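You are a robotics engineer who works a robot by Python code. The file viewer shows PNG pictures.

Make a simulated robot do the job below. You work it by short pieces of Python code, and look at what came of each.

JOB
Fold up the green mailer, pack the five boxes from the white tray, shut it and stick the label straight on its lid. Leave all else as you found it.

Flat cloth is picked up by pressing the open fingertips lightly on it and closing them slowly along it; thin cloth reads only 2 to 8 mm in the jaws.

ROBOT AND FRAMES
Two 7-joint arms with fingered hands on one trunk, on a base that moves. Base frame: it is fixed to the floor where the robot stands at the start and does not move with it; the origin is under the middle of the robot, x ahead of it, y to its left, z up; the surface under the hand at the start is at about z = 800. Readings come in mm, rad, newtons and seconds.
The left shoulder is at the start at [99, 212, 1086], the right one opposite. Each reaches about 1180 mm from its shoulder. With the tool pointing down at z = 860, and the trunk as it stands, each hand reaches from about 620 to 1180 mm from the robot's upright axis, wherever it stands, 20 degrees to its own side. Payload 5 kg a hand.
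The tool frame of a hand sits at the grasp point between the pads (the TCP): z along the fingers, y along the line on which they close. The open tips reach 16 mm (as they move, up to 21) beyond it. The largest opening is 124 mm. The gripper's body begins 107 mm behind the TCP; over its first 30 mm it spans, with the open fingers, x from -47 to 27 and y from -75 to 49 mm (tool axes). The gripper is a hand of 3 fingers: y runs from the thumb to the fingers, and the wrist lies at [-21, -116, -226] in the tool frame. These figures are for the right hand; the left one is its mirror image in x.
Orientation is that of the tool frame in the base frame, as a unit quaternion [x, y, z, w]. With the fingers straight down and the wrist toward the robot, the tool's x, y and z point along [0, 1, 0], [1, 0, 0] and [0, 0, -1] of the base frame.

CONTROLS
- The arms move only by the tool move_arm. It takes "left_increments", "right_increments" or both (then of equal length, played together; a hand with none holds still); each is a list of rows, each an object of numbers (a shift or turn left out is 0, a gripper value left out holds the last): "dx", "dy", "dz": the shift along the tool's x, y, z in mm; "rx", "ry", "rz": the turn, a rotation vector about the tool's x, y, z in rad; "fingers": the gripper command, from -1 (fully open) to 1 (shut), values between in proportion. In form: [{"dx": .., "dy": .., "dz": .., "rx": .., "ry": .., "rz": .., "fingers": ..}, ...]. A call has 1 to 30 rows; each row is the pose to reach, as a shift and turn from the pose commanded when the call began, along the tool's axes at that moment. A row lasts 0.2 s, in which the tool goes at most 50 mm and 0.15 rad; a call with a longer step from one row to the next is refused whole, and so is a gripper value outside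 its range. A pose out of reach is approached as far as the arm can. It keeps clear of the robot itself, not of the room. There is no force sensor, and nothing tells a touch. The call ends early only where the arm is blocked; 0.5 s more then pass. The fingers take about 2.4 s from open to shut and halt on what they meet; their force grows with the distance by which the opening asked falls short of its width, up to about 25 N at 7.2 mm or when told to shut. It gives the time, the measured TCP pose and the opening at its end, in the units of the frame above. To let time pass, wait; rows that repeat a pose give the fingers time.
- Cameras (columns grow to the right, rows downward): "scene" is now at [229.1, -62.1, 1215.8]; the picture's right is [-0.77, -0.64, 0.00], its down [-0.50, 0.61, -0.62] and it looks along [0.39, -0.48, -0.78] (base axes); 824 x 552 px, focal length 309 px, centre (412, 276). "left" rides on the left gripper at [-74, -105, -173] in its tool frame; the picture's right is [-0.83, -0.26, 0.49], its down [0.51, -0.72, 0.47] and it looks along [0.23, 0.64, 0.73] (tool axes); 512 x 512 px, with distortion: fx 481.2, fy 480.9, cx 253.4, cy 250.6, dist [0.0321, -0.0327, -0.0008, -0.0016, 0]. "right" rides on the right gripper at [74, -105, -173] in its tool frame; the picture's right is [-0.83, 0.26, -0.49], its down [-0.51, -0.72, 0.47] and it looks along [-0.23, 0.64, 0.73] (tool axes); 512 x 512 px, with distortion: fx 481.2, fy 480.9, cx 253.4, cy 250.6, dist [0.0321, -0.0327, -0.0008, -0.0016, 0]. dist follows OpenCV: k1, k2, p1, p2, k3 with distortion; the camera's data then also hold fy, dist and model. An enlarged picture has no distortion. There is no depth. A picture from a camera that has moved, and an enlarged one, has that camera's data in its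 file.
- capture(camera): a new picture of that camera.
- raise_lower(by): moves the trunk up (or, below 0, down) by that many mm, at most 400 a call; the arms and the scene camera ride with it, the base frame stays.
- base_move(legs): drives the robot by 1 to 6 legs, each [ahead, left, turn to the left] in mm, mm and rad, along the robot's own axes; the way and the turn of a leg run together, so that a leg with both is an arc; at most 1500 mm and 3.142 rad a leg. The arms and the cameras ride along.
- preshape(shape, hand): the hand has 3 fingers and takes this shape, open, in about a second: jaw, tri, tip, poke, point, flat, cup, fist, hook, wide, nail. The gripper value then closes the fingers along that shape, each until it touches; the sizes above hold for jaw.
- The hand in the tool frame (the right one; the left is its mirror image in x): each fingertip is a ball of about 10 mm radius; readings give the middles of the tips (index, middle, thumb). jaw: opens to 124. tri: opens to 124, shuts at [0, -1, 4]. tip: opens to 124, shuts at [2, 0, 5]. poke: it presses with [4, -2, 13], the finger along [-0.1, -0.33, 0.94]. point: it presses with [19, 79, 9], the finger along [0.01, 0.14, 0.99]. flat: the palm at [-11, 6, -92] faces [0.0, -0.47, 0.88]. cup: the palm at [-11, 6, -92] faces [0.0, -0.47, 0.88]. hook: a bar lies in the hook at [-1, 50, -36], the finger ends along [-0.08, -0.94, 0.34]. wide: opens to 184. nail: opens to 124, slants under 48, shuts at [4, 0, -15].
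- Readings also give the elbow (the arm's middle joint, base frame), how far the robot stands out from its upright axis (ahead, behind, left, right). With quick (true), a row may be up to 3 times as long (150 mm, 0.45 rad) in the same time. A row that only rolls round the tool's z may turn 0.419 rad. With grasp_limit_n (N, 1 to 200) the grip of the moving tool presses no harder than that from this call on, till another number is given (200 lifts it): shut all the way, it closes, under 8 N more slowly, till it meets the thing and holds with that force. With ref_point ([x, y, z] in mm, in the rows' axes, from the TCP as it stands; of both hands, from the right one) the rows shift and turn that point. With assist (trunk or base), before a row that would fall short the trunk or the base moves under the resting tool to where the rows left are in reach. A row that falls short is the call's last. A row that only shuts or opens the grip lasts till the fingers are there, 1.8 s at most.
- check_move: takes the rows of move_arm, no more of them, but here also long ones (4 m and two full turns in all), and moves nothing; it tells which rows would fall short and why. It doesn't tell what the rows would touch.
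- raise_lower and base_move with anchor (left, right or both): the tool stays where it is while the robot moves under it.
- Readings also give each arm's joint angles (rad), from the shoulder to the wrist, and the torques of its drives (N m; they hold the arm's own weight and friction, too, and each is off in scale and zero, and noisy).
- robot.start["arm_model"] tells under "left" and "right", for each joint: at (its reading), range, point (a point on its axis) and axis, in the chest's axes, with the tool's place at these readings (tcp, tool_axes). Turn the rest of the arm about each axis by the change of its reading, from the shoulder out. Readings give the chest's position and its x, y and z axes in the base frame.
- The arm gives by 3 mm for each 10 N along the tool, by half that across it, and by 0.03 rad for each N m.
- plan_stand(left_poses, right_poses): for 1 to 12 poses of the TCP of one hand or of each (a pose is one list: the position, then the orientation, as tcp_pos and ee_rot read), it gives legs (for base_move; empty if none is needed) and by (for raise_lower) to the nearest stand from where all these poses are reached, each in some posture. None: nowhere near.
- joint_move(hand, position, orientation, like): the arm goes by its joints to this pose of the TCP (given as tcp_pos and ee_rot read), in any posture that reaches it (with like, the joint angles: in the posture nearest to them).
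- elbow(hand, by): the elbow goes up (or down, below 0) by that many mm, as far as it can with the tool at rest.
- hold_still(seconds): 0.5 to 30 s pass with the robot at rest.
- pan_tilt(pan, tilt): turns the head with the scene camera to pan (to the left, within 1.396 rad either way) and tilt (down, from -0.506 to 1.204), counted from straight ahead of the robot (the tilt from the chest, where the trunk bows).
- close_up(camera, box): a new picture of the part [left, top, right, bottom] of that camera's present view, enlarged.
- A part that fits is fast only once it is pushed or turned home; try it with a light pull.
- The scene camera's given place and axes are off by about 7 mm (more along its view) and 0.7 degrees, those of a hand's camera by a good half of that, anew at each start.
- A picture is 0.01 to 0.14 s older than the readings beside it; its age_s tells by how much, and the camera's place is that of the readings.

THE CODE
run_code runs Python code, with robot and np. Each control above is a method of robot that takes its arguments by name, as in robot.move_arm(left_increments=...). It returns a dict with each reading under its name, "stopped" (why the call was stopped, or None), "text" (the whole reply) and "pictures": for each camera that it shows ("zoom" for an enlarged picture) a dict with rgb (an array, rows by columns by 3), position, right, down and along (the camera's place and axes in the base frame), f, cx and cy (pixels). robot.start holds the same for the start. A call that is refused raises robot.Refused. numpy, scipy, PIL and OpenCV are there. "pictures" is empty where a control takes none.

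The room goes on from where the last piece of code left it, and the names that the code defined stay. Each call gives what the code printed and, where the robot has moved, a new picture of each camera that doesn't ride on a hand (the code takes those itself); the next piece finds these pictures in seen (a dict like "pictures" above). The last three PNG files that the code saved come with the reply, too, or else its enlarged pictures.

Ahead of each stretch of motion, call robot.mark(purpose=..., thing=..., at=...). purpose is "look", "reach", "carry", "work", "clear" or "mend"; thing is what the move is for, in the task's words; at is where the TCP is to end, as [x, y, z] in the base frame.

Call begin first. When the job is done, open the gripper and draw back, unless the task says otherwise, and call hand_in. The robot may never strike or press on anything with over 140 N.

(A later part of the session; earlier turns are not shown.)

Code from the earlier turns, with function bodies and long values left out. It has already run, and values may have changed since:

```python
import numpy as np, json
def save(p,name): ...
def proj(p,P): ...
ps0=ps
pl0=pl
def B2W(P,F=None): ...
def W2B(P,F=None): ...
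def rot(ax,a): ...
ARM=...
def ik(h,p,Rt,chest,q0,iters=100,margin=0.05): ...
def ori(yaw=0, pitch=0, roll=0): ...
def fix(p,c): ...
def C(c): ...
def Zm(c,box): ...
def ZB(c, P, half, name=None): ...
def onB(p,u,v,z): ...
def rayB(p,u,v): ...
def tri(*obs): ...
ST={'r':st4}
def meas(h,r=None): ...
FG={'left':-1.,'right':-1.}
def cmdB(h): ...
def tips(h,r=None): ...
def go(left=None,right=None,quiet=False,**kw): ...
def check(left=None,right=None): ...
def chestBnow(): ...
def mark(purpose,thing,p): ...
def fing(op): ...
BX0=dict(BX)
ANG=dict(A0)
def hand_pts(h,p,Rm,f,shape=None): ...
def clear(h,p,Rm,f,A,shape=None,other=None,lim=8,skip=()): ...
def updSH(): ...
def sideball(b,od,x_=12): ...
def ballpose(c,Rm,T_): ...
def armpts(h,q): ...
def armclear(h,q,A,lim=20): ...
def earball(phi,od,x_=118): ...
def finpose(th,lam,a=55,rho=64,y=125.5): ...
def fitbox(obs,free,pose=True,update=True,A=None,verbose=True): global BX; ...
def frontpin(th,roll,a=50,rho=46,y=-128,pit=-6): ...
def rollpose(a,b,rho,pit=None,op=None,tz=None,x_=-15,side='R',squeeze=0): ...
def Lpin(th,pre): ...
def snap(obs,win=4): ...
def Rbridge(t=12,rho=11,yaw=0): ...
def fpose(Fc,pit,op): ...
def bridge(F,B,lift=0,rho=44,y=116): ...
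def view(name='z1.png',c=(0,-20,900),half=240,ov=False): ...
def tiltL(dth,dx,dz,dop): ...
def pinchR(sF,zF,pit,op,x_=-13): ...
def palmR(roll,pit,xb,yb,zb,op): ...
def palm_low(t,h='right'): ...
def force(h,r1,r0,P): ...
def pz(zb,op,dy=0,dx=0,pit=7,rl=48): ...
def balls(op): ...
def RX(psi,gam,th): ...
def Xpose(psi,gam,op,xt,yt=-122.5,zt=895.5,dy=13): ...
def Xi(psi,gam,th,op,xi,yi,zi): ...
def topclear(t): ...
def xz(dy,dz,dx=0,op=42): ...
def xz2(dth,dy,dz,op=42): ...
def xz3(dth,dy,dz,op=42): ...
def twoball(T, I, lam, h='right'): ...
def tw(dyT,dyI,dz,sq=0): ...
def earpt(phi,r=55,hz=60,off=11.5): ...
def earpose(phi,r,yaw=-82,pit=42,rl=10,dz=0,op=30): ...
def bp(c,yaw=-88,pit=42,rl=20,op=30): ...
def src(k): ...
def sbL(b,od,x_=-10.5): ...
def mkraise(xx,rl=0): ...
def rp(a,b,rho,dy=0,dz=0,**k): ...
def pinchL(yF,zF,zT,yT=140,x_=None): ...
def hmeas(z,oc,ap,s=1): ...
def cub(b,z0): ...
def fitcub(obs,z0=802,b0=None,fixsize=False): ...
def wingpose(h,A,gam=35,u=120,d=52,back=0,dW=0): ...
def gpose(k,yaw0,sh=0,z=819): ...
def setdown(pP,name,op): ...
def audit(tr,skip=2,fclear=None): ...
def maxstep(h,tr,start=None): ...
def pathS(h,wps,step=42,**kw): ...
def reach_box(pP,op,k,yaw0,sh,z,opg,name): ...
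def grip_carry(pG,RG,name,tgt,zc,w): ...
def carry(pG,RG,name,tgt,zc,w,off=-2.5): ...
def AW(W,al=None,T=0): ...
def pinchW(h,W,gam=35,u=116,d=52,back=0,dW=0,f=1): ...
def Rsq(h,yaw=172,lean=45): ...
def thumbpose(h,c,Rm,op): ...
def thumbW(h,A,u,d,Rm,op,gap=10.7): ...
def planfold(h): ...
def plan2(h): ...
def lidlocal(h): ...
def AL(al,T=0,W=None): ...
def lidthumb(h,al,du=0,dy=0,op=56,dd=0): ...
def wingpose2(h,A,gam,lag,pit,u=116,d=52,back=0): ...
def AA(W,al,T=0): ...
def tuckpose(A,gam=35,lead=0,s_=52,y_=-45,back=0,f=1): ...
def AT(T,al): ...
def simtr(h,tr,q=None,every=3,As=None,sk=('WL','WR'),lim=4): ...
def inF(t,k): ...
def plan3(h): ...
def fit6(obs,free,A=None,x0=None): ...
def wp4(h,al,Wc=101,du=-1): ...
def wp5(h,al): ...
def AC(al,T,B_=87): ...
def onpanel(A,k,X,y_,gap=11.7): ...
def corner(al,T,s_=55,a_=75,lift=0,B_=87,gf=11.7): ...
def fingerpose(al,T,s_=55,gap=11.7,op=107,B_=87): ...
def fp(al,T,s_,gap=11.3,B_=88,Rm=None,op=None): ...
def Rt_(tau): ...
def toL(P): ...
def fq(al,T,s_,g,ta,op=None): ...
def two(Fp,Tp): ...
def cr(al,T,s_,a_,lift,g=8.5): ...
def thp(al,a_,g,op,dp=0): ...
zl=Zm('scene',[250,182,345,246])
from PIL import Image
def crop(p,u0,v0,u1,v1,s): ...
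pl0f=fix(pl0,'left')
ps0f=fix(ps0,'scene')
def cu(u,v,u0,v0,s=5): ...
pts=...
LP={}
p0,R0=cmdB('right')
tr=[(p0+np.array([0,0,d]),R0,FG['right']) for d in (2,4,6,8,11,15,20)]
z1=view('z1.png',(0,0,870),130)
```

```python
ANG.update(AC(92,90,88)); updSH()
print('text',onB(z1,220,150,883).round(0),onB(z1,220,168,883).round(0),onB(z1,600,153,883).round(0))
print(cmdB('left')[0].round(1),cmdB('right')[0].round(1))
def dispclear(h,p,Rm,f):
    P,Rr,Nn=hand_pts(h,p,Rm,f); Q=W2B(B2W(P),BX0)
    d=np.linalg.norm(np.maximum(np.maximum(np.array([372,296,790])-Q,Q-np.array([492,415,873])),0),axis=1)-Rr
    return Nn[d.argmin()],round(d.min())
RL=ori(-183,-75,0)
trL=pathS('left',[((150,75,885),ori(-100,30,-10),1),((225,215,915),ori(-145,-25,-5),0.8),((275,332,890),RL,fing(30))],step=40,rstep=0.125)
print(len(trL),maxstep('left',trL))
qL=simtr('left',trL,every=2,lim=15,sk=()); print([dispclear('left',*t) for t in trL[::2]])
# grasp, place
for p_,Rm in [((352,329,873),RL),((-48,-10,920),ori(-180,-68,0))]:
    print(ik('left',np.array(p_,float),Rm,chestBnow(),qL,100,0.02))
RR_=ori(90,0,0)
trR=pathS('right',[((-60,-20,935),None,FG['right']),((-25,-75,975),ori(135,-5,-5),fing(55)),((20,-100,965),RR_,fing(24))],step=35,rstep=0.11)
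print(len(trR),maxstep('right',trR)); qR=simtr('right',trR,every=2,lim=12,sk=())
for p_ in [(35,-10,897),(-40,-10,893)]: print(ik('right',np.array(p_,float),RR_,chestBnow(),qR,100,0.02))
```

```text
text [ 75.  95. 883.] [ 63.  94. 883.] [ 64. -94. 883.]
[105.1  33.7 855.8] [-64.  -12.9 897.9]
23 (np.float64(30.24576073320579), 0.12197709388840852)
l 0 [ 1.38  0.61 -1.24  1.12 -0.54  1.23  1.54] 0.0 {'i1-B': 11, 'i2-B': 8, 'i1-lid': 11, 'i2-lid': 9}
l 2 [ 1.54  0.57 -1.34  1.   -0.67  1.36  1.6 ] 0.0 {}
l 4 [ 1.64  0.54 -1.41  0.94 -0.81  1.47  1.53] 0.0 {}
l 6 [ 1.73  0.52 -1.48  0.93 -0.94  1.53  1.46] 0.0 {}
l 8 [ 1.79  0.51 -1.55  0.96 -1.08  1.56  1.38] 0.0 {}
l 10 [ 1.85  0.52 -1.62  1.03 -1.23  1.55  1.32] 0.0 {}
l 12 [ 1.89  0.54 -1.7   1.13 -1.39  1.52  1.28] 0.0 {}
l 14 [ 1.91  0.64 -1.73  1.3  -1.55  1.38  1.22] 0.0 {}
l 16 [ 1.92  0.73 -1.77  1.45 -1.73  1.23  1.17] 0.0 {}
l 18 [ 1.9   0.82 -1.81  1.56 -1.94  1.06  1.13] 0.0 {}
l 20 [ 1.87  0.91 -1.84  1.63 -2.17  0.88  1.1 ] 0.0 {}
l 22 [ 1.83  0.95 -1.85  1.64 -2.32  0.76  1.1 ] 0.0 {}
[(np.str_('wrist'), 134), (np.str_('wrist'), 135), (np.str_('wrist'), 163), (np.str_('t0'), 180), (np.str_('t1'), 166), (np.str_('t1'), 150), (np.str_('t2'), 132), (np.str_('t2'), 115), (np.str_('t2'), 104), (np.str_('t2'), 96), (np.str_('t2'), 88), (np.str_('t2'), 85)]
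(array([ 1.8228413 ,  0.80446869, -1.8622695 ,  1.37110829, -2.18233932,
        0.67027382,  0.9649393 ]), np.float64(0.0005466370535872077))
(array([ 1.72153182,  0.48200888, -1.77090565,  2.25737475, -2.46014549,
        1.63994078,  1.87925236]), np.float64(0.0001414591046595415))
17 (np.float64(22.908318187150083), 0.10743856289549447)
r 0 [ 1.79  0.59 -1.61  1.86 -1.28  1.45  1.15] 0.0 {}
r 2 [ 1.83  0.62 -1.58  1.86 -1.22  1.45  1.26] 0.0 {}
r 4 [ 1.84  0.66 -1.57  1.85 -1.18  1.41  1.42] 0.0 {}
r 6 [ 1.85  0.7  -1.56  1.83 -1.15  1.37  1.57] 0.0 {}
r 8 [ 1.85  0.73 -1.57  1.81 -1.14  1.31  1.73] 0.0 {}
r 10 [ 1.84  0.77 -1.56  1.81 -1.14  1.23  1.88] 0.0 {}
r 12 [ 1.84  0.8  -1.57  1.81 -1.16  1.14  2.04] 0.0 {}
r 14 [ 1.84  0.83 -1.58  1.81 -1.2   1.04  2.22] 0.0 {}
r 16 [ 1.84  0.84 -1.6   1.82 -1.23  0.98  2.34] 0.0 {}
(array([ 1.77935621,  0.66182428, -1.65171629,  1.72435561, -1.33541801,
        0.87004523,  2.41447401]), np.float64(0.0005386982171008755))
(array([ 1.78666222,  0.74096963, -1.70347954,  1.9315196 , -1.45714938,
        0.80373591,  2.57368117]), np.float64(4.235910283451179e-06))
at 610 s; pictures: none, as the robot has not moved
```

```python
print(ARM['right']['rng'].round(2).tolist(),ARM['left']['rng'].round(2).tolist())
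print(check(left=trL,right=trR+[trR[-1]]*(len(trL)-len(trR))))
mark('reach','label',trL[-1][0])
go(left=trL,right=trR)
pl=C('left'); save(pl,'l.png')
zl2=Zm('scene',[250,182,345,246]); save(zl2,'z1.png')
z1=view('z2.png',(0,0,870),130)
```

```text
[[-1.15, 2.97], [-0.4, 2.57], [-2.57, 2.57], [0.03, 2.51], [-2.86, 2.86], [-2.01, 2.01], [-3.0, 3.0]] [[-1.15, 2.97], [-0.4, 2.57], [-2.57, 2.57], [0.03, 2.51], [-2.86, 2.86], [-2.01, 2.01], [-3.0, 3.0]]
check 23 every row is in reach
left fingertips at the last pose, as now bent (base frame): [[828.0, -90.0, 880.0], [820.0, -110.0, 884.0], [825.0, -98.0, 891.0]]
right fingertips at the last pose, as now bent (base frame): [[464.0, -382.0, 962.0], [488.0, -389.0, 962.0], [442.0, -491.0, 964.0]]
{'stopped': None, 'text': 'every row is in reach\nleft fingertips at the last pose, as now bent (base frame): [[828.0, -90.0, 880.0], [820.0, -110.0, 884.0], [825.0, -98.0, 891.0]]\nright fingertips at the last pose, as now bent (base frame): [[464.0, -382.0, 962.0], [488.0, -389.0, 962.0], [442.0, -491.0, 964.0]]', 'every row is in reach': '', 'left fingertips at the last pose, as now bent (base frame)': [[828.0, -90.0, 880.0], [820.0, -110.0, 884.0], [825.0, -98.0, 891.0]], 'right fingertips at the last pose, as now bent (base frame)': [[464.0, -382.0, 962.0], [488.0, -389.0, 962.0], [442.0, -491.0, 964.0]], 'pictures': {}}
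L tcp [275.9 332.3 887.3] err [ 0.9  0.3 -2.7] rot err [ 0.002  0.007 -0.001] open 30.9 elbow [-228.  583. 1232.]
   tips [[274.2, 339.5, 863.4], [273.3, 317.8, 863.1], [285.7, 331.7, 911.4]] q [1.833, 0.942, -1.855, 1.628, -2.309, 0.759, 1.089]
R tcp [ 18.1 -99.3 966.4] err [-1.9  0.7  1.4] rot err [-0.002 -0.002  0.002] open 25.4 elbow [-248. -544. 1242.]
   tips [[10.3, -77.6, 962.0], [34.3, -76.7, 962.3], [18.7, -122.1, 963.3]] q [1.857, 0.845, -1.613, 1.82, -1.227, 0.974, 2.335]
at 618 s; pictures: scene, l.png, z1.png, z2.png
```

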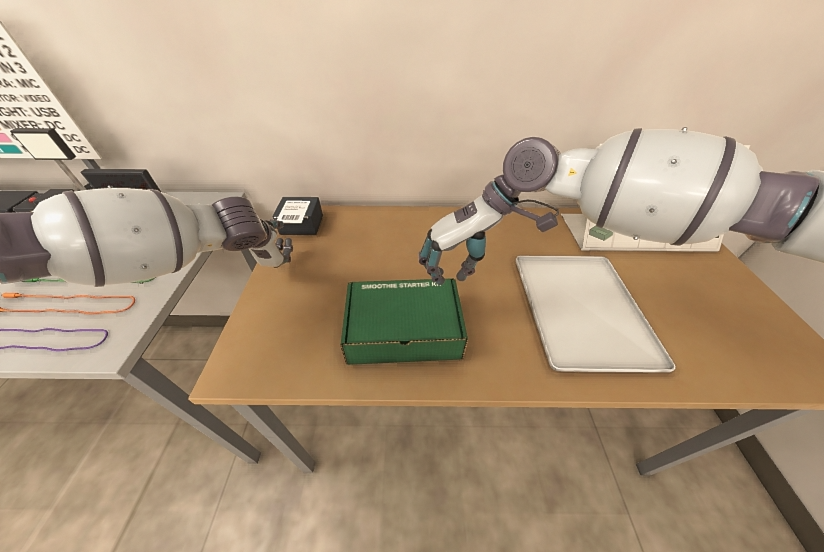

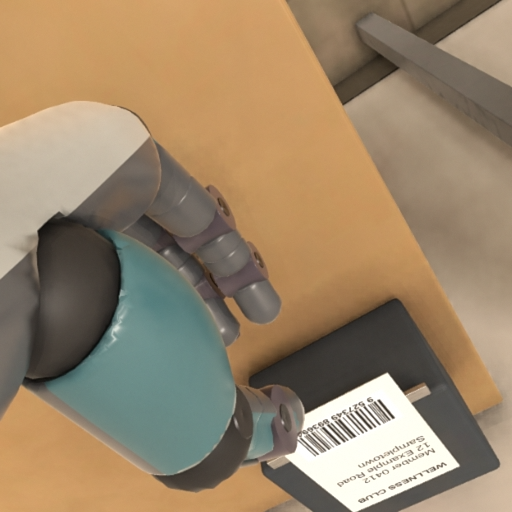

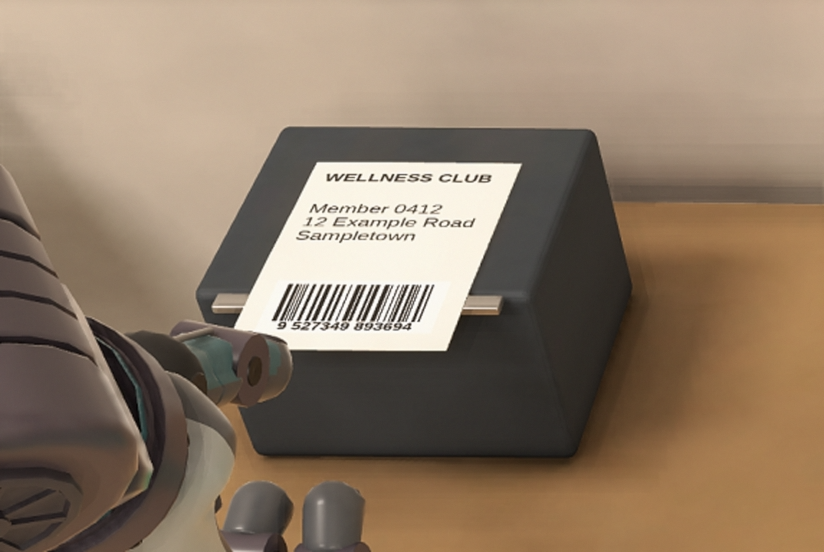

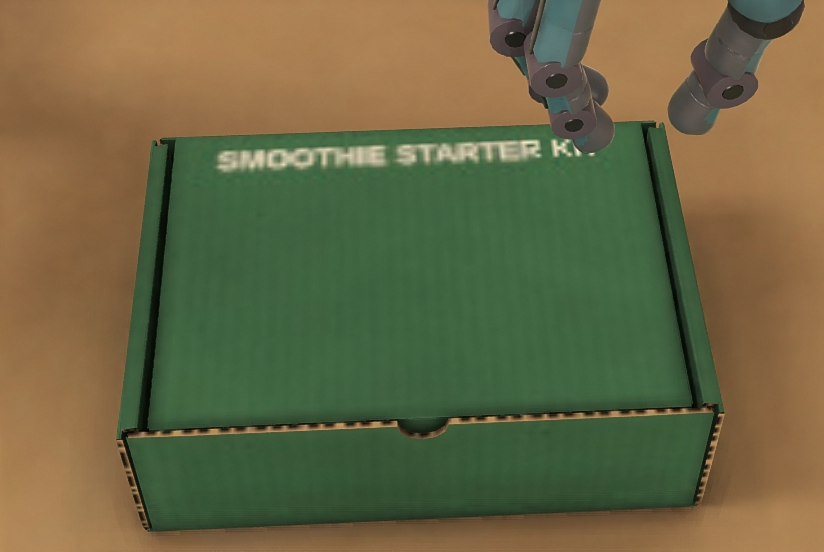

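```python
zl3=Zm('left',[250,275,487,512]); save(zl3,'z1.png'); print(zl3['rgb'].shape)
import cv2
def whitequad(p,thr=200):
    g=p['rgb'].astype(int); m=((g.min(2)>thr)).astype(np.uint8); m=cv2.morphologyEx(m,cv2.MORPH_CLOSE,np.ones((9,9),np.uint8))
    cs,_=cv2.findContours(m,cv2.RETR_EXTERNAL,cv2.CHAIN_APPROX_NONE); c=max(cs,key=cv2.contourArea)
    return cv2.approxPolyDP(c,3,True).reshape(-1,2)
print(whitequad(zl3).tolist()); print(whitequad(zl2).tolist()); print(whitequad(zl).tolist())
```

```text
(512, 512, 3)
[[297, 213], [130, 298], [136, 315], [130, 316], [128, 324], [119, 323], [119, 304], [117, 329], [111, 344], [103, 350], [103, 370], [93, 386], [108, 387], [129, 405], [129, 412], [130, 404], [167, 404], [175, 422], [194, 427], [194, 445], [186, 449], [194, 458], [200, 454], [209, 454], [211, 458], [218, 455], [219, 448], [229, 448], [230, 457], [221, 458], [227, 459], [227, 466], [238, 467], [238, 481], [232, 483], [232, 488], [245, 493], [243, 503], [220, 508], [111, 420], [109, 414], [84, 398], [83, 389], [76, 391], [218, 506], [219, 511], [234, 511], [235, 506], [451, 411]]
[[213, 306], [239, 306], [235, 328], [279, 336], [289, 348], [445, 349], [460, 309], [467, 308], [466, 293], [520, 164], [317, 163], [246, 304]]
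[[318, 164], [226, 348], [446, 350], [462, 309], [468, 308], [466, 297], [521, 165]]
at 618 s; pictures: z1.png
```

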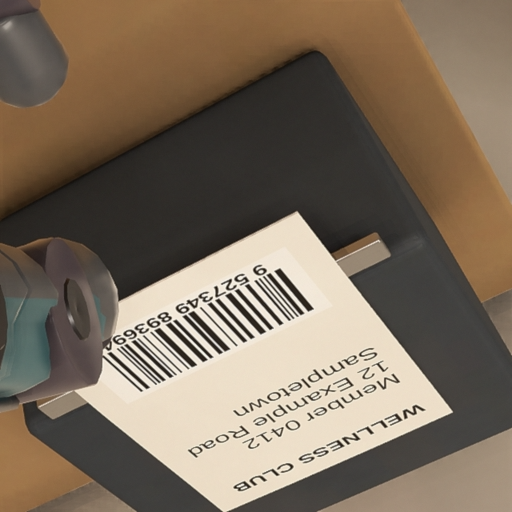

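```python
pp={'nearL':((225,350),(298,211.5)),'farL':((317.5,163),(453,412)),'farR':((522,164),(226,513)),'barL':((214,308),(379,236)),'barR':((501,309),(39,407)),'nine':((284,327),(261,271))}
for k,(a,b) in pp.items():
    LP[k],e=tri((zl,*a),(zl3,*b)); print(k,LP[k],e)
for zz in (874,877,880,883):
    Q=np.array([onB(zl,*pts[k][0],zz) for k in ('nearL','nearR','farR','farL')]); print(zz,Q.round(1).tolist(),np.linalg.norm(Q-np.roll(Q,-1,0),axis=1).round(1))
    print('   L',[onB(zl3,*b,zz).round(1).tolist() for b in [(298,211.5),(130,298),(226,513),(453,412),(379,236),(39,407)]])
print('bottom',onB(zl3,318,50,800).round(1),onB(zl3,0,218,800).round(1),onB(zl2,256,456,800).round(1),onB(zl2,574,457,800).round(1),onB(zl2,632,295,800).round(1))
# calibration check on own fingertips
for t in tips('left'): print(proj(zl2,B2W(t)).round(0),proj(zl3,B2W(t)).round(0))
```

```text
nearL [346.3 366.3 874.4] [0.5, 0.5]
farL [459.  359.6 876.1] [0.3, 0.3]
farR [456.  283.9 875.6] [0.4, 0.4]
barL [371.9 376.7 873.3] [0.0, 0.0]
barR [367.1 276.5 873.5] [0.3, 0.3]
nine [358.9 349.2 874.6] [0.7, 0.7]
874 [[346.0, 366.3, 874.0], [341.5, 289.8, 874.0], [457.9, 284.5, 874.0], [461.8, 360.5, 874.0]] [ 76.6 116.5  76.1 115.9]
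   L [[347.7, 366.0, 874.0], [345.5, 319.8, 874.0], [460.2, 282.4, 874.0], [464.0, 358.9, 874.0], [370.9, 376.8, 874.0], [366.8, 276.8, 874.0]]
877 [[341.9, 364.4, 877.0], [337.3, 288.3, 877.0], [453.1, 283.0, 877.0], [457.0, 358.6, 877.0]] [ 76.2 115.9  75.7 115.3]
   L [[343.6, 366.9, 877.0], [341.5, 321.6, 877.0], [454.0, 284.8, 877.0], [457.7, 359.9, 877.0], [366.4, 377.4, 877.0], [362.4, 279.4, 877.0]]
880 [[337.7, 362.5, 880.0], [333.2, 286.8, 880.0], [448.4, 281.5, 880.0], [452.3, 356.7, 880.0]] [ 75.8 115.3  75.3 114.7]
   L [[339.6, 367.7, 880.0], [337.5, 323.3, 880.0], [447.8, 287.3, 880.0], [451.4, 360.8, 880.0], [362.0, 378.1, 880.0], [358.0, 281.9, 880.0]]
883 [[333.6, 360.5, 883.0], [329.1, 285.3, 883.0], [443.6, 280.0, 883.0], [447.5, 354.8, 883.0]] [ 75.4 114.6  74.9 114.1]
   L [[335.6, 368.6, 883.0], [333.5, 325.1, 883.0], [441.6, 289.8, 883.0], [445.1, 361.8, 883.0], [357.5, 378.7, 883.0], [353.6, 284.5, 883.0]]
bottom [383.7 384.7 800. ] [374.9 268.9 800. ] [381.1 385.7 800. ] [375.1 267.7 800. ] [477.4 260.8 800. ]
[[262. 505.]] [[17. 67.]]
[[329. 506.]] [[-65. 116.]]
[[250. 364.]] [[ 56. 299.]]
at 618 s; pictures: none, as the robot has not moved
```

```python
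RL=ori(-183,-75,0); pg=np.array([350,327,879.])
tr=pathS('left',[((320,328.5,881),RL,fing(26)),(pg,RL,fing(22))],step=18)
tr=[(t[0],t[1],fing(30) if i<len(tr)-3 else fing(22)) for i,t in enumerate(tr)]
tr=tr+[(pg,RL,1)]
print(len(tr),maxstep('left',tr)); print(clear('left',pg,RL,fing(30),ANG,lim=30))
mark('reach','label',pg)
go(left=tr)
zl4=Zm('scene',[240,182,345,252]); save(zl4,'z1.png')
pl=C('left'); save(pl,'l.png'); print(ST['r']['left_fingertips'])
```

```text
7 (np.float64(16.43184868105987), 2.9893669801409083e-16)
{'m0-table': 24, 'm1-table': 24}
L tcp [351.7 328.5 875.7] err [ 1.7  1.5 -3.3] rot err [ 0.001  0.007 -0.005] open 0.0 elbow [-179.  529. 1225.]
   tips [[354.4, 335.7, 868.3], [352.5, 313.4, 868.3], [356.7, 328.9, 882.8]] q [1.82, 0.803, -1.855, 1.368, -2.169, 0.679, 0.949]
[[-7.3, 6.5, 4.2], [15.0, 6.7, 3.6], [-0.7, -8.2, 2.9]]
at 621 s; pictures: scene, z1.png, l.png
```

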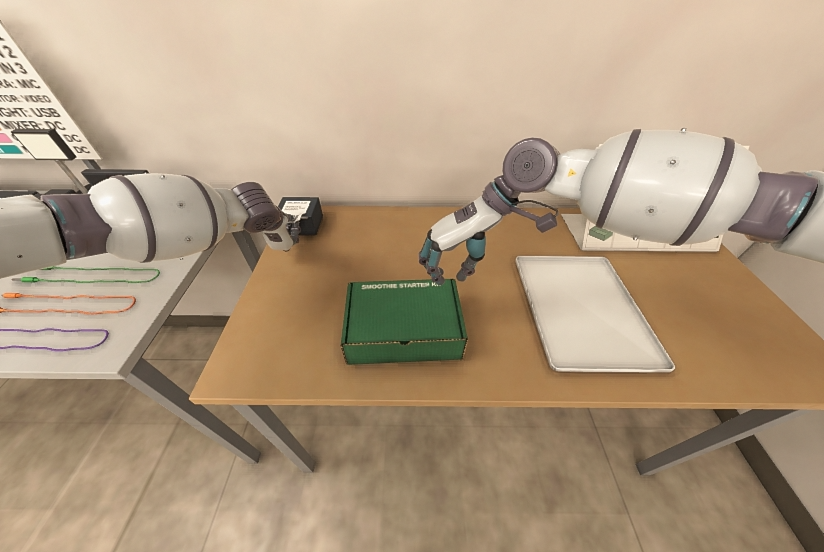

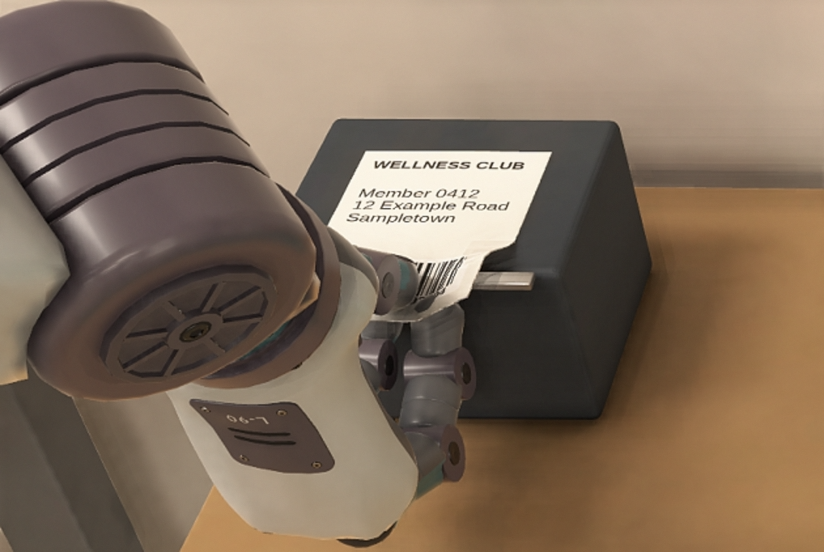

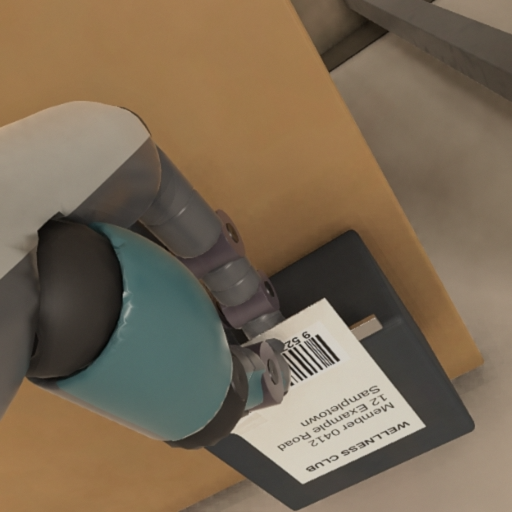

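```python
z=Zm('scene',[275,195,325,229]); save(z,'z1.png')
z=Zm('left',[200,270,440,510]); save(z,'z2.png')
```

```text
at 621 s; pictures: z1.png, z2.png
```

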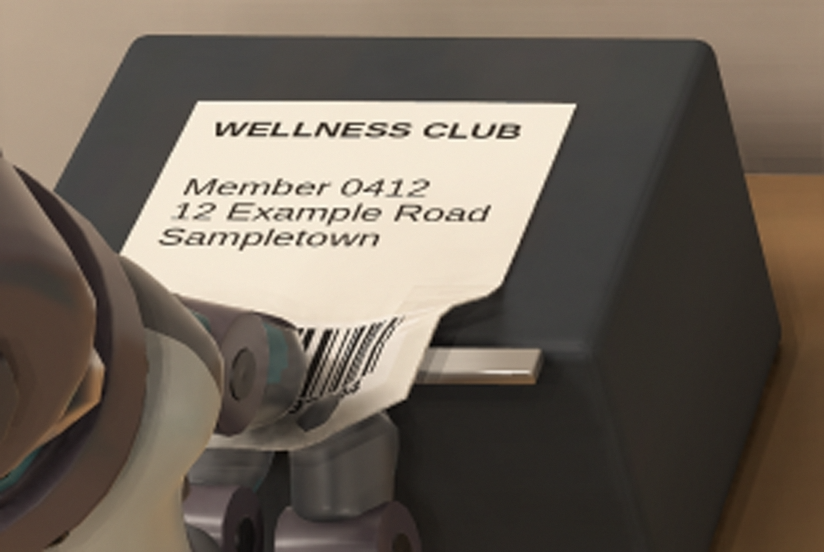

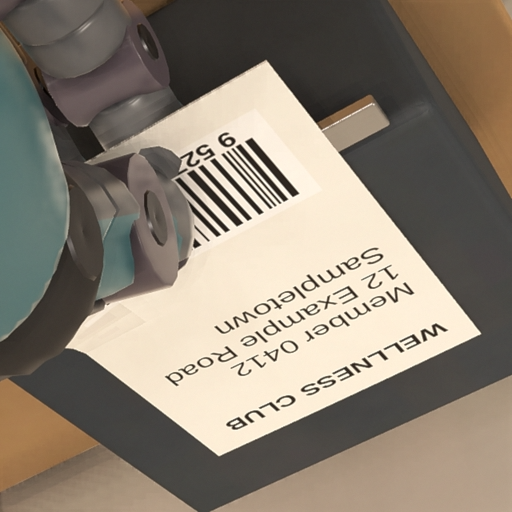

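```python
tr=pathS('left',[((353,327,893),ori(-183,-70,0),1),((362,326.5,915),ori(-183,-63,0),1),((373,326,941),ori(-183,-57,0),1),((370,325,966),ori(-183,-55,0),1),((350,318,990),ori(-183,-55,0),1)],step=10,rstep=0.06)
print(len(tr),maxstep('left',tr),[dispclear('left',t[0]-[0,0,3],t[1],t[2])[1] for t in tr])
mark('work','label',tr[-1][0])
go(left=tr)
zl4=ZB('scene',[390,320,920],110,'z1.png')
pl=C('left'); save(pl,'l.png'); print(ST['r']['left_fingertips'])
```

```text
14 (np.float64(10.19080487950174), 0.058591498714172734) [8, 7, 10, 16, 23, 31, 39, 48, 58, 68, 77, 86, 92, 95]
L tcp [353.3 316.4 987. ] err [ 3.3 -1.6 -3. ] rot err [-0.002  0.005 -0.001] open 0.0 elbow [-155.  503. 1290.]
   tips [[353.3, 325.5, 980.1], [351.0, 301.5, 978.6], [360.5, 316.3, 992.8]] q [2.018, 0.726, -1.822, 1.237, -1.625, 1.105, 0.552]
[[-9.1, 5.9, 3.6], [15.0, 7.7, 3.7], [-0.3, -8.9, 2.5]]
at 625 s; pictures: scene, z1.png, l.png
```

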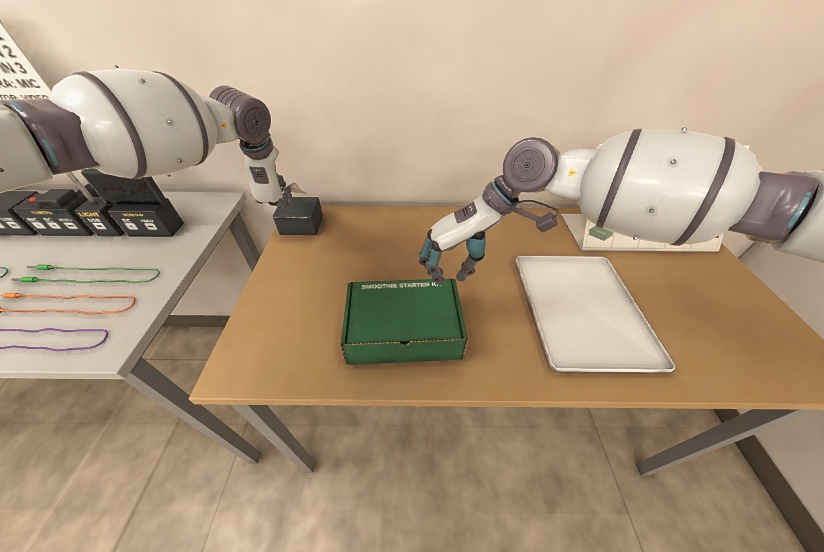

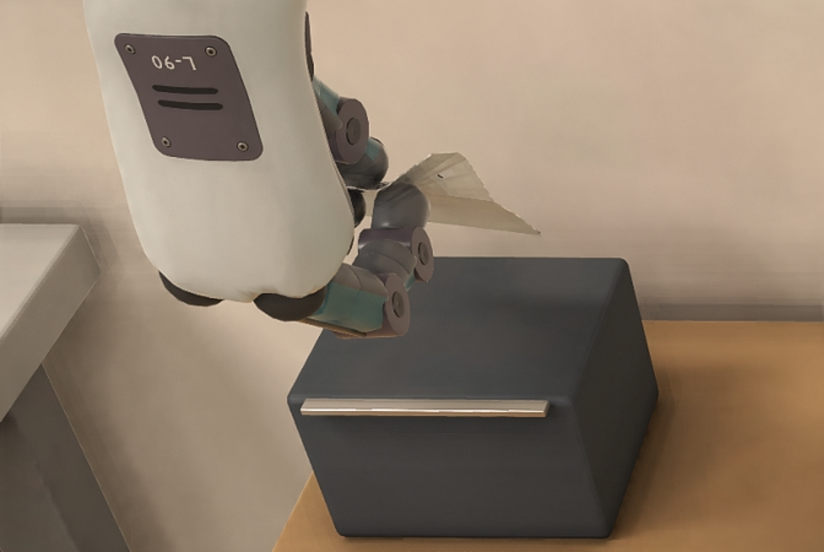

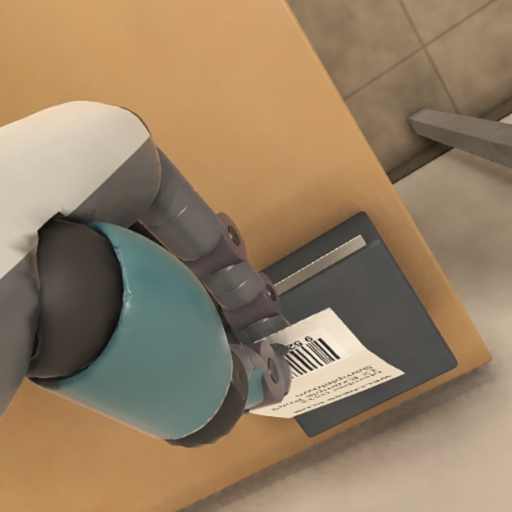

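```python
zq=Zm('left',[230,270,420,460]); save(zq,'z2.png')
zs=ZB('scene',[390,320,965],60,'z1.png')
pr=C('right'); save(pr,'r.png'); print(proj(pr,B2W(np.array([400,320,950.]))))
```

```text
[[604.04069979 199.7803954 ]]
at 625 s; pictures: z2.png, z1.png, r.png
```

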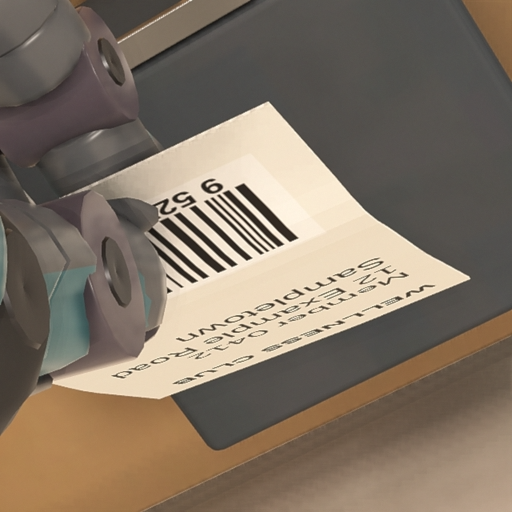

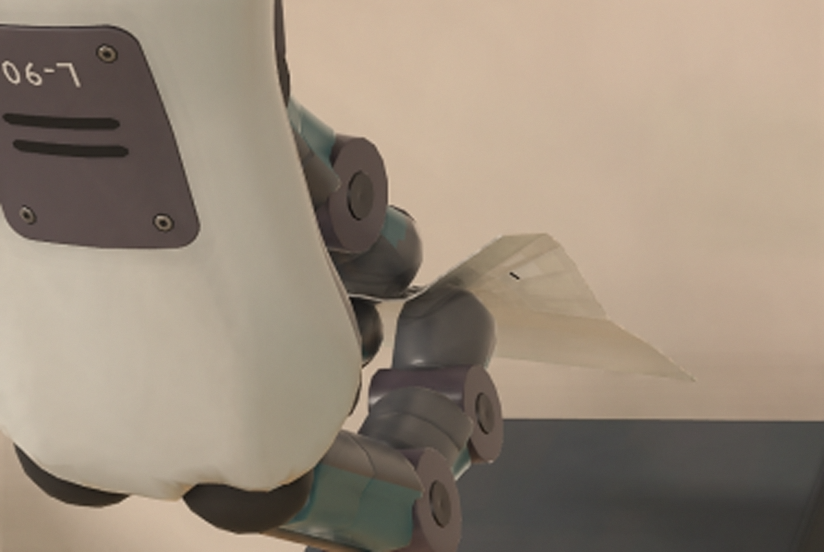

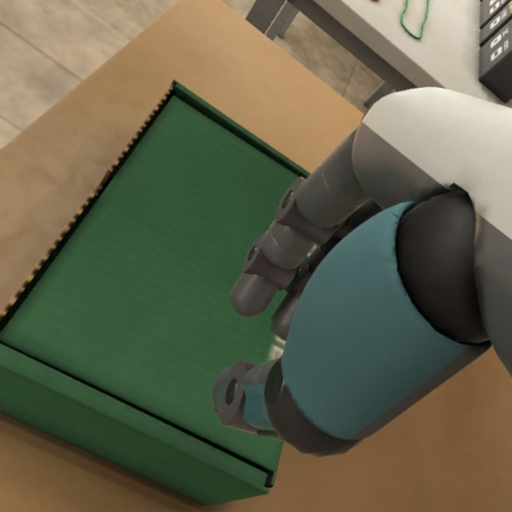

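```python
fR,e=tri((zs,697,382),(zq,160,398)); print(fR,e)
pm,Rm=meas('left'); print('tool',((fR-pm)@Rm).round(1),np.linalg.norm(fR-pm))
o,d=rayB(zq,470,279)
for t in np.arange(270,330,5):
    X=o+t*d; print(t,X.round(1),((X-pm)@Rm).round(1),round(np.linalg.norm(X-fR),1),round(np.linalg.norm(X-pm),1))
# box pose from scene + right camera
zr=Zm('right',[0,60,330,390]); save(zr,'z1.png'); zs2=view('z2.png',(0,0,870),130,ov=True)
```

```text
[432.4 279.4 915.1] [0.4, 0.4]
tool [ 32.6  12.  107.7] 113.13503646505966
270 [424.  358.5 946. ] [-45.9  -6.1  79.4] 85.3 91.9
275 [426.8 357.9 941.9] [-45.4  -4.4  84.1] 83.1 95.7
280 [429.6 357.2 937.8] [-44.9  -2.7  88.8] 81.1 99.5
285 [432.4 356.6 933.7] [-44.4  -1.   93.5] 79.4 103.5
290 [435.2 355.9 929.7] [-44.    0.7  98.1] 78.0 107.5
295 [438.  355.3 925.6] [-43.5   2.4 102.8] 76.8 111.7
300 [440.8 354.7 921.5] [-43.    4.1 107.5] 76.0 115.8
305 [443.6 354.  917.4] [-42.5   5.8 112.2] 75.5 120.1
310 [446.4 353.4 913.3] [-42.    7.5 116.8] 75.3 124.4
315 [449.2 352.7 909.2] [-41.6   9.3 121.5] 75.5 128.8
320 [452.  352.1 905.1] [-41.1  11.  126.2] 75.9 133.2
325 [454.8 351.5 901. ] [-40.6  12.7 130.9] 76.8 137.6
at 625 s; pictures: z1.png, z2.png
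```

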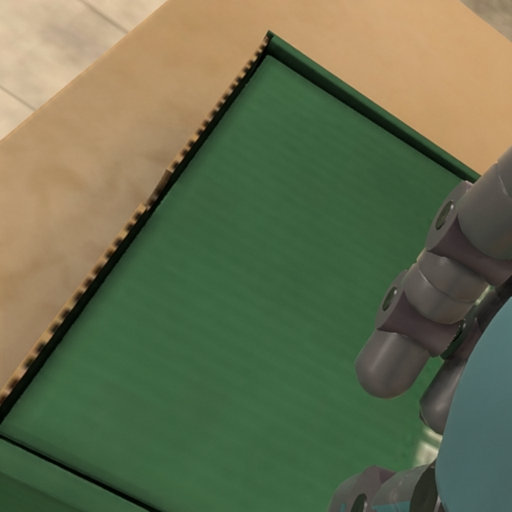

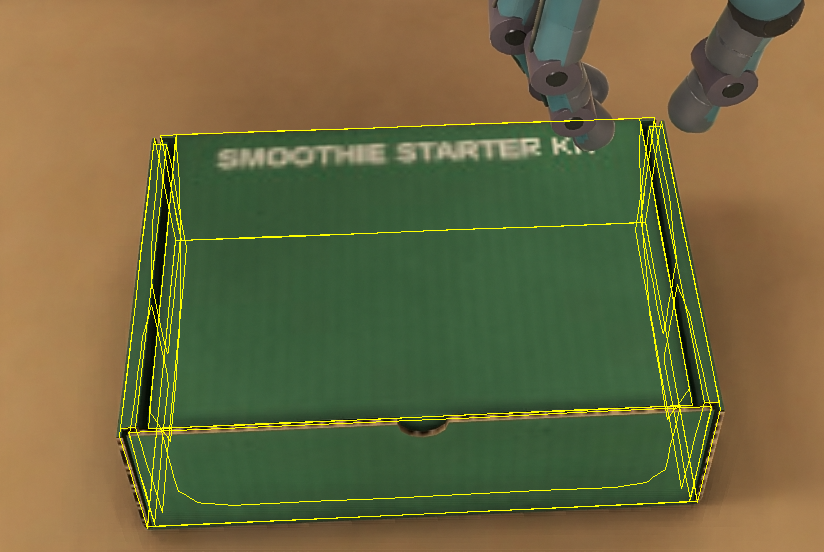

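```python
zs2=view('z2.png',(0,0,870),130)
obs=[(zs2,'SL',(-85.3,209.5),(119,438)),(zs2,'SL',(-85.3,128.5),(146,528)),(zs2,'SR',(-85.3,-209.5),(724,412)),(zs2,'SR',(-85.3,-128.5),(701,503)),(zs2,'SL',(85.3,209.5),(152,142)),(zs2,'SR',(85.3,-209.5),(664,123)),
     (zr,'SL',(-85.3,209.5),(269,33)),(zr,'lid',(332.5,117.8,-1.5),(267,55))]
fitbox(obs,[],A=ANG)
print('lid surface', [onpanel(ANG,'lid',X,0,1.5).round(1) for X in (166,196,250,310,332.5)])
print('R cam lid front edge',[onB(zr,u,v,879).round(1) for u,v in [(267,55),(0,428)]],'left edge',[onB(zr,u,v,zz).round(1) for u,v,zz in [(267,55,879),(460,183,882)]])
FRt=np.array([32.6,12,107.7]); FLt=np.array([-43,4.1,107.5]); FCt=(FRt+FLt)/2
def labR(tilt):
    e1=(FLt-FRt)/np.linalg.norm(FLt-FRt); e2=FCt-e1*(FCt@e1); e2/=np.linalg.norm(e2)
    t=np.radians(tilt); Wm=np.array([[0,1,0],[np.cos(t),0,-np.sin(t)]]); Wm=np.vstack([Wm,np.cross(*Wm)]).T
    return Wm@np.array([e1,e2,np.cross(e1,e2)])
for tilt in (20,22,24,26,28,32):
    Rm=labR(tilt); p=np.array([54,-3,883.5])-Rm@FCt
    print(tilt,p.round(1),[ (dz,clear('left',p-[0,0,dz],Rm,1,ANG,lim=30)) for dz in (0,)])
```

```text
pose [-0.9 -0.2] -0.01 from start [20.5  7.2] 3.35 {} res [0.3 1.3 1.  1.6 1.7 1.1 1.  0.7]
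lid surface [array([ 87.3,   0. , 883.9]), array([ 57.3,   0. , 882.9]), array([  3.3,   0. , 881. ]), array([-56.6,   0. , 878.9]), array([-79.1,   0. , 878.1])]
R cam lid front edge [array([-79.4, 117.5, 879. ]), array([ -79.3, -115.7,  879. ])] left edge [array([-79.4, 117.5, 879. ]), array([ 43.9, 115.1, 882. ])]
20 [-47.4  -7.1 920.4] [(0, {'i0-F': 4, 'i1-F': 1, 'i2-F': 11, 'm0-F': 3, 'm1-F': -2, 'm2-F': 13, 'i0-lid': 10, 'i1-lid': 6, 'i2-lid': 10, 'm0-lid': 9, 'm1-lid': 3, 'm2-lid': 10, 'i0-T': 10, 'i1-T': 6, 'i2-T': 13, 'm0-T': 9, 'm1-T': 3, 'm2-T': 14})]
22 [-46.1  -7.1 923.9] [(0, {'i0-F': 8, 'i1-F': 6, 'i2-F': 15, 'm0-F': 6, 'm1-F': 2, 'm2-F': 16, 'i0-lid': 14, 'i1-lid': 10, 'i2-lid': 14, 'm0-lid': 11, 'm1-lid': 7, 'm2-lid': 14, 'i0-T': 14, 'i1-T': 10, 'i2-T': 17, 'm0-T': 11, 'm1-T': 7, 'm2-T': 18})]
24 [-44.6  -7.1 927.4] [(0, {'i0-F': 12, 'i1-F': 10, 'i2-F': 19, 'm0-F': 9, 'm1-F': 7, 'm2-F': 20, 'i0-lid': 18, 'i1-lid': 15, 'i2-lid': 18, 'm0-lid': 15, 'm1-lid': 12, 'm2-lid': 18, 'i0-T': 18, 'i1-T': 15, 'i2-T': 21, 'm0-T': 15, 'm1-T': 12, 'm2-T': 22})]
26 [-43.   -7.1 930.8] [(0, {'i0-F': 16, 'i1-F': 15, 'i2-F': 23, 'm0-F': 13, 'm1-F': 11, 'm2-F': 24, 'i0-lid': 22, 'i1-lid': 20, 'i2-lid': 22, 'm0-lid': 19, 'm1-lid': 17, 'm2-lid': 22, 'i0-T': 22, 'i1-T': 20, 'i2-T': 25, 'm0-T': 19, 'm1-T': 17, 'm2-T': 26})]
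28 [-41.3  -7.1 934.2] [(0, {'i0-F': 21, 'i1-F': 20, 'i2-F': 27, 'm0-F': 17, 'm1-F': 16, 'm2-F': 28, 'i0-lid': 26, 'i1-lid': 24, 'i2-lid': 27, 'm0-lid': 23, 'm1-lid': 21, 'm2-lid': 26, 'i0-T': 26, 'i1-T': 24, 'i2-T': 30, 'm0-T': 23, 'm1-T': 21})]
32 [-37.5  -7.1 940.7] [(0, {'i0-F': 30, 'i1-F': 29, 'm0-F': 26, 'm1-F': 26})]
at 625 s; pictures: z2.png
```

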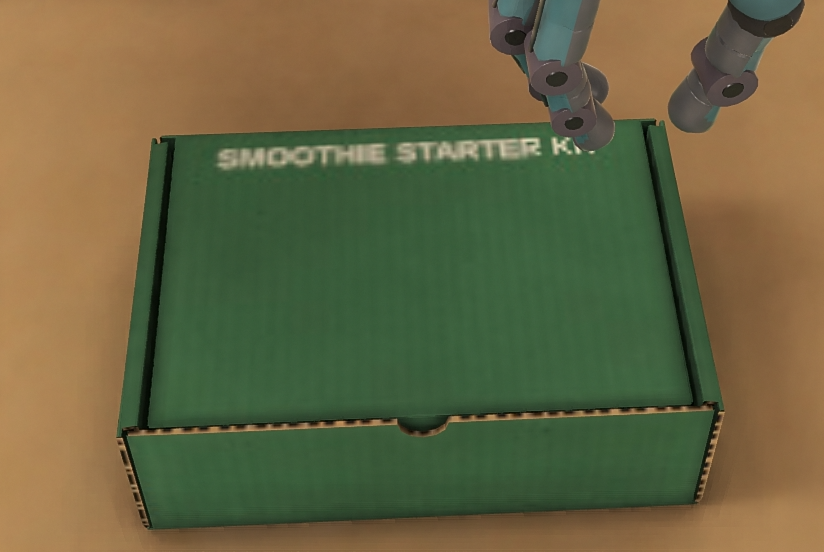

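```python
RP=labR(32); ph=np.array([54,-3,883.5+20])-RP@FCt+[0,0,2]
tr=pathS('left',[((210,215,1005),None,1),((25,55,1000),RP,1),(ph,RP,1)],step=34)
print(len(tr),maxstep('left',tr),ph.round(1))
simtr('left',tr,every=3,lim=15,sk=())
pRm=(*meas('right'),FG['right'])
print([clear('left',*t,ANG,other=pRm,lim=25) for t in tr[-6:]]); print([(t[0]+t[1]@FRt).round(0).tolist() for t in tr[-8:]])
ck=check(left=tr)
if 'every row is in reach' in ck['text']:
    mark('carry','label',ph); go(left=tr)
    pr=C('right'); save(pr,'r.png'); zq=Zm('left',[230,270,420,460]); save(zq,'z1.png'); zs=view('z2.png',(0,0,890),130)
```

```text
17 (np.float64(33.48187586053803), 0.02563496336498361) [-37.5  -7.1 962.7]
l 0 [ 2.03  0.75 -1.83  1.31 -1.65  1.11  0.61] 0.0 {}
l 3 [ 2.09  0.81 -1.86  1.61 -1.74  1.15  0.86] 0.0 {}
l 6 [ 2.11  0.82 -1.87  1.85 -1.84  1.18  1.12] 0.0 {}
l 9 [ 2.1   0.78 -1.87  2.06 -1.98  1.22  1.45] 0.0 {}
l 12 [ 2.07  0.68 -1.86  2.21 -2.11  1.31  1.76] 0.0 {}
l 15 [ 2.    0.53 -1.87  2.27 -2.2   1.4   1.97] 0.0 {}
l 16 [ 1.99  0.5  -1.88  2.27 -2.21  1.41  2.  ] 0.001 {}
[{}, {}, {}, {}, {}, {}]
[[190.0, 90.0, 940.0], [166.0, 69.0, 941.0], [144.0, 47.0, 942.0], [122.0, 26.0, 943.0], [100.0, 5.0, 938.0], [78.0, -16.0, 925.0], [61.0, -34.0, 911.0], [54.0, -41.0, 906.0]]
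check 17 every row is in reach
left fingertips at the last pose, as now bent (base frame): [[431.0, -325.0, 954.0], [425.0, -348.0, 956.0], [435.0, -334.0, 969.0]]
L tcp [-39.2  -6.8 962.6] err [-1.6  0.2 -0.1] rot err [0.001 0.008 0.001] open 0.0 elbow [-105.  406. 1280.]
   tips [[-38.4, -0.0, 954.1], [-38.5, -24.4, 955.1], [-33.2, -5.9, 968.5]] q [1.99, 0.506, -1.874, 2.267, -2.201, 1.408, 1.991]
at 628 s; pictures: scene, r.png, z1.png, z2.png
```

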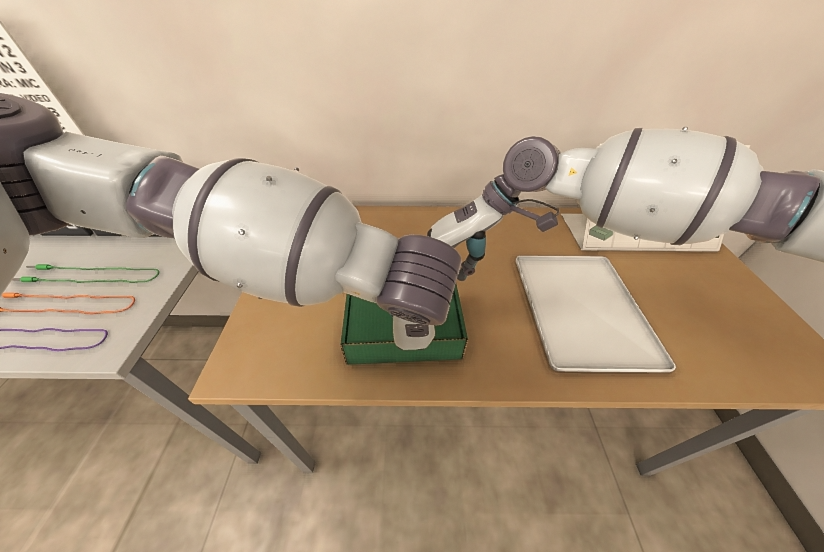

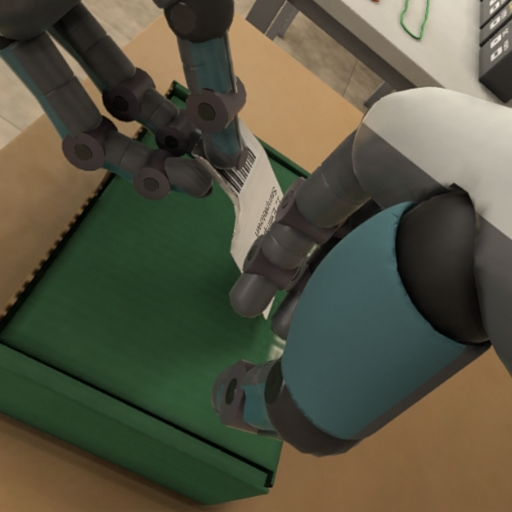

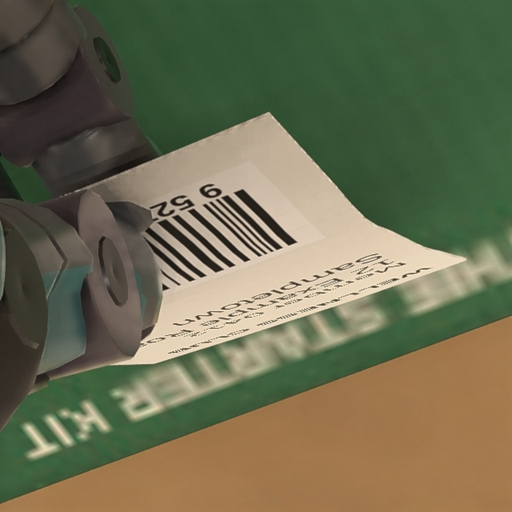

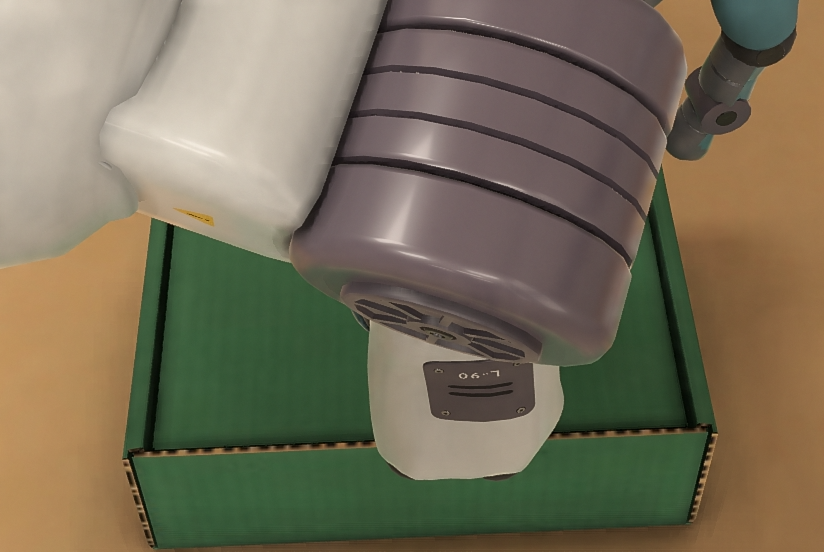

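```python
zr=Zm('right',[150,115,370,335]); save(zr,'z1.png')
for X in [ph+RP@FRt,ph+RP@FLt]: print(X.round(1),proj(zr,B2W(X)).round(0),proj(zq,B2W(X)).round(0))
zr2=Zm('right',[235,270,305,340]); save(zr2,'z2.png')
```

```text
[ 54.  -41.  905.5] [[302. 482.]] [[163. 400.]]
[ 54.   35.  905.5] [[358. 283.]] [[475. 282.]]
at 628 s; pictures: z1.png, z2.png
```

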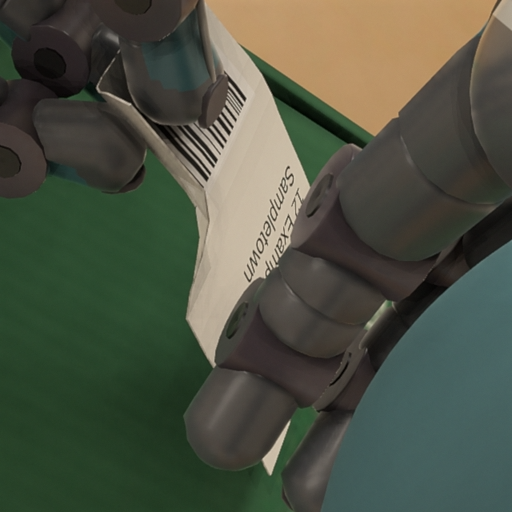

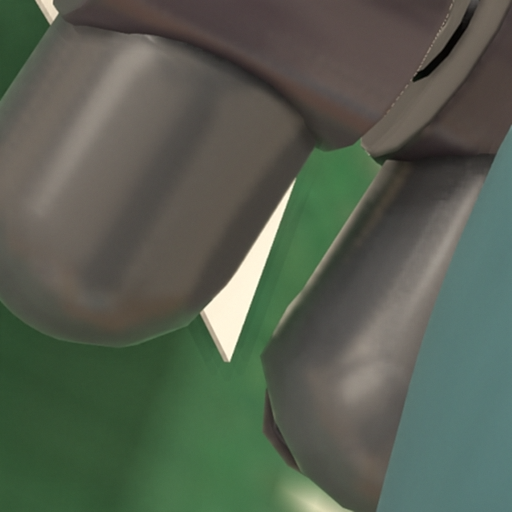

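```python
fR,e=tri((zr2,228,362),(zq,146,364)); print(fR,e)
def plane(p,a,b):
    o,d1=rayB(p,*a); _,d2=rayB(p,*b); n=np.cross(d1,d2); return o,n/np.linalg.norm(n)
def hit(p,uv,pl_):
    o,d=rayB(p,*uv); return o+d*((pl_[0]-o)@pl_[1])/(d@pl_[1])
fL1=hit(zq,(466,259),plane(zr2,(228,362),(296,178))); fL2=hit(zq,(466,259),plane(zr,(270,88),(308,183)))
print(fL1.round(1),fL2.round(1),np.linalg.norm(fL1-fR),np.linalg.norm(fL2-fR))
print('kinkL',hit(zq,(368,220),plane(zr,(270,88),(308,183))).round(1))
print('nearL',hit(zq,(270,112),plane(zr,(206,8),(268,82))).round(1))
print('text pts',tri((zr,289,170),(zq,347,280)),tri((zr,250,275),(zq,171,323)))
zq2=Zm('left',[262,350,412,420]); save(zq2,'z1.png'); print(zq2['rgb'].shape)
# lid back edge as seen by the left camera
print([onB(zq,u,v,884).round(1) for u,v in [(0,502),(511,317)]])
```

```text
[ 46.5 -41.2 900.8] [0.0, 0.0]
[ 49.8  35.4 902.6] [ 45.6  36.2 907.3] 76.65943330076949 77.67327561172519
kinkL [ -9.5  33.7 952.4]
nearL [-43.9  32.9 964.5]
text pts (array([  9.7,  21.8, 940.8]), [0.6, 0.6]) (array([ 10.7, -14. , 934.4]), [0.4, 0.4])
(512, 512, 3)
[array([  87. , -110.1,  884. ]), array([ 87.6,  34.1, 884. ])]
at 628 s; pictures: z1.png
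```

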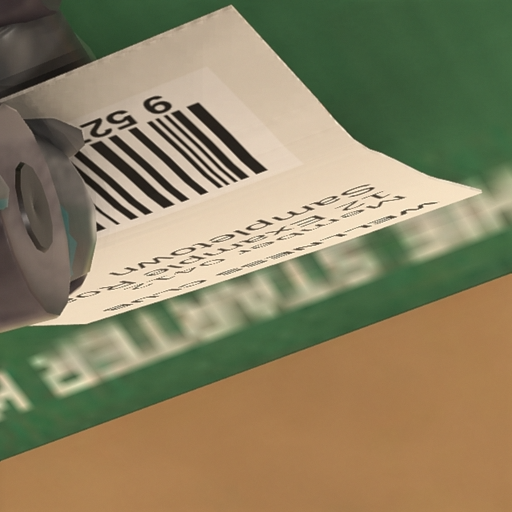

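```python
pc,Rc=cmdB('left'); pm,_=meas('left'); off=pc-pm; fC=(fR+fL1)/2
Rz=rot([0,0,1],np.radians(1.4)); RP2=Rz@Rc
E=np.array([54.5,-2,883.]); v=Rz@(pm-fC); print(v.round(1),np.linalg.norm(v),off.round(1))
L0=np.hypot(v[0],v[2])
def arcp(h,L=L0): return E+np.array([-np.sqrt(L*L-h*h),v[1],h])+off
wp=[E+v+off+[0,0,12],E+v+off+[0,0,5],E+v+off+[0,0,1],arcp(v[2]-3),arcp(v[2]-8),arcp(v[2]-13),arcp(v[2]-18),arcp(v[2]-22)]
tr=[(p,RP2,1) for p in wp]; print(np.array(wp).round(1),maxstep('left',tr)); print(clear('left',wp[-1]-off,RP2,1,ANG,lim=12))
mark('carry','label',wp[-1]); go(left=tr)
pr=C('right'); save(pr,'r.png'); zq=Zm('left',[230,290,440,500]); save(zq,'z1.png'); zr=Zm('right',[120,130,340,350]); save(zr,'z2.png')
```

```text
[-87.2  -6.1  60.9] 106.5479533026599 [ 1.6 -0.2  0.1]
[[-31.1  -8.3 956. ]
 [-31.1  -8.3 949. ]
 [-31.1  -8.3 945. ]
 [-33.1  -8.3 941. ]
 [-36.2  -8.3 936. ]
 [-38.9  -8.3 931. ]
 [-41.2  -8.3 926. ]
 [-42.9  -8.3 922. ]] (np.float64(9.389380259374493), 0.02443460952792088)
{'i1-F': 10, 'm1-F': 8}
L tcp [-42.8  -8.5 920.5] err [ 0.1 -0.2 -1.5] rot err [-0.002  0.007 -0.006] open 0.0 elbow [-100.  398. 1251.]
   tips [[-42.1, -1.7, 912.0], [-41.8, -26.1, 913.1], [-36.8, -7.4, 926.4]] q [1.93, 0.485, -1.915, 2.241, -2.281, 1.401, 2.037]
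at 630 s; pictures: scene, r.png, z1.png, z2.png
```

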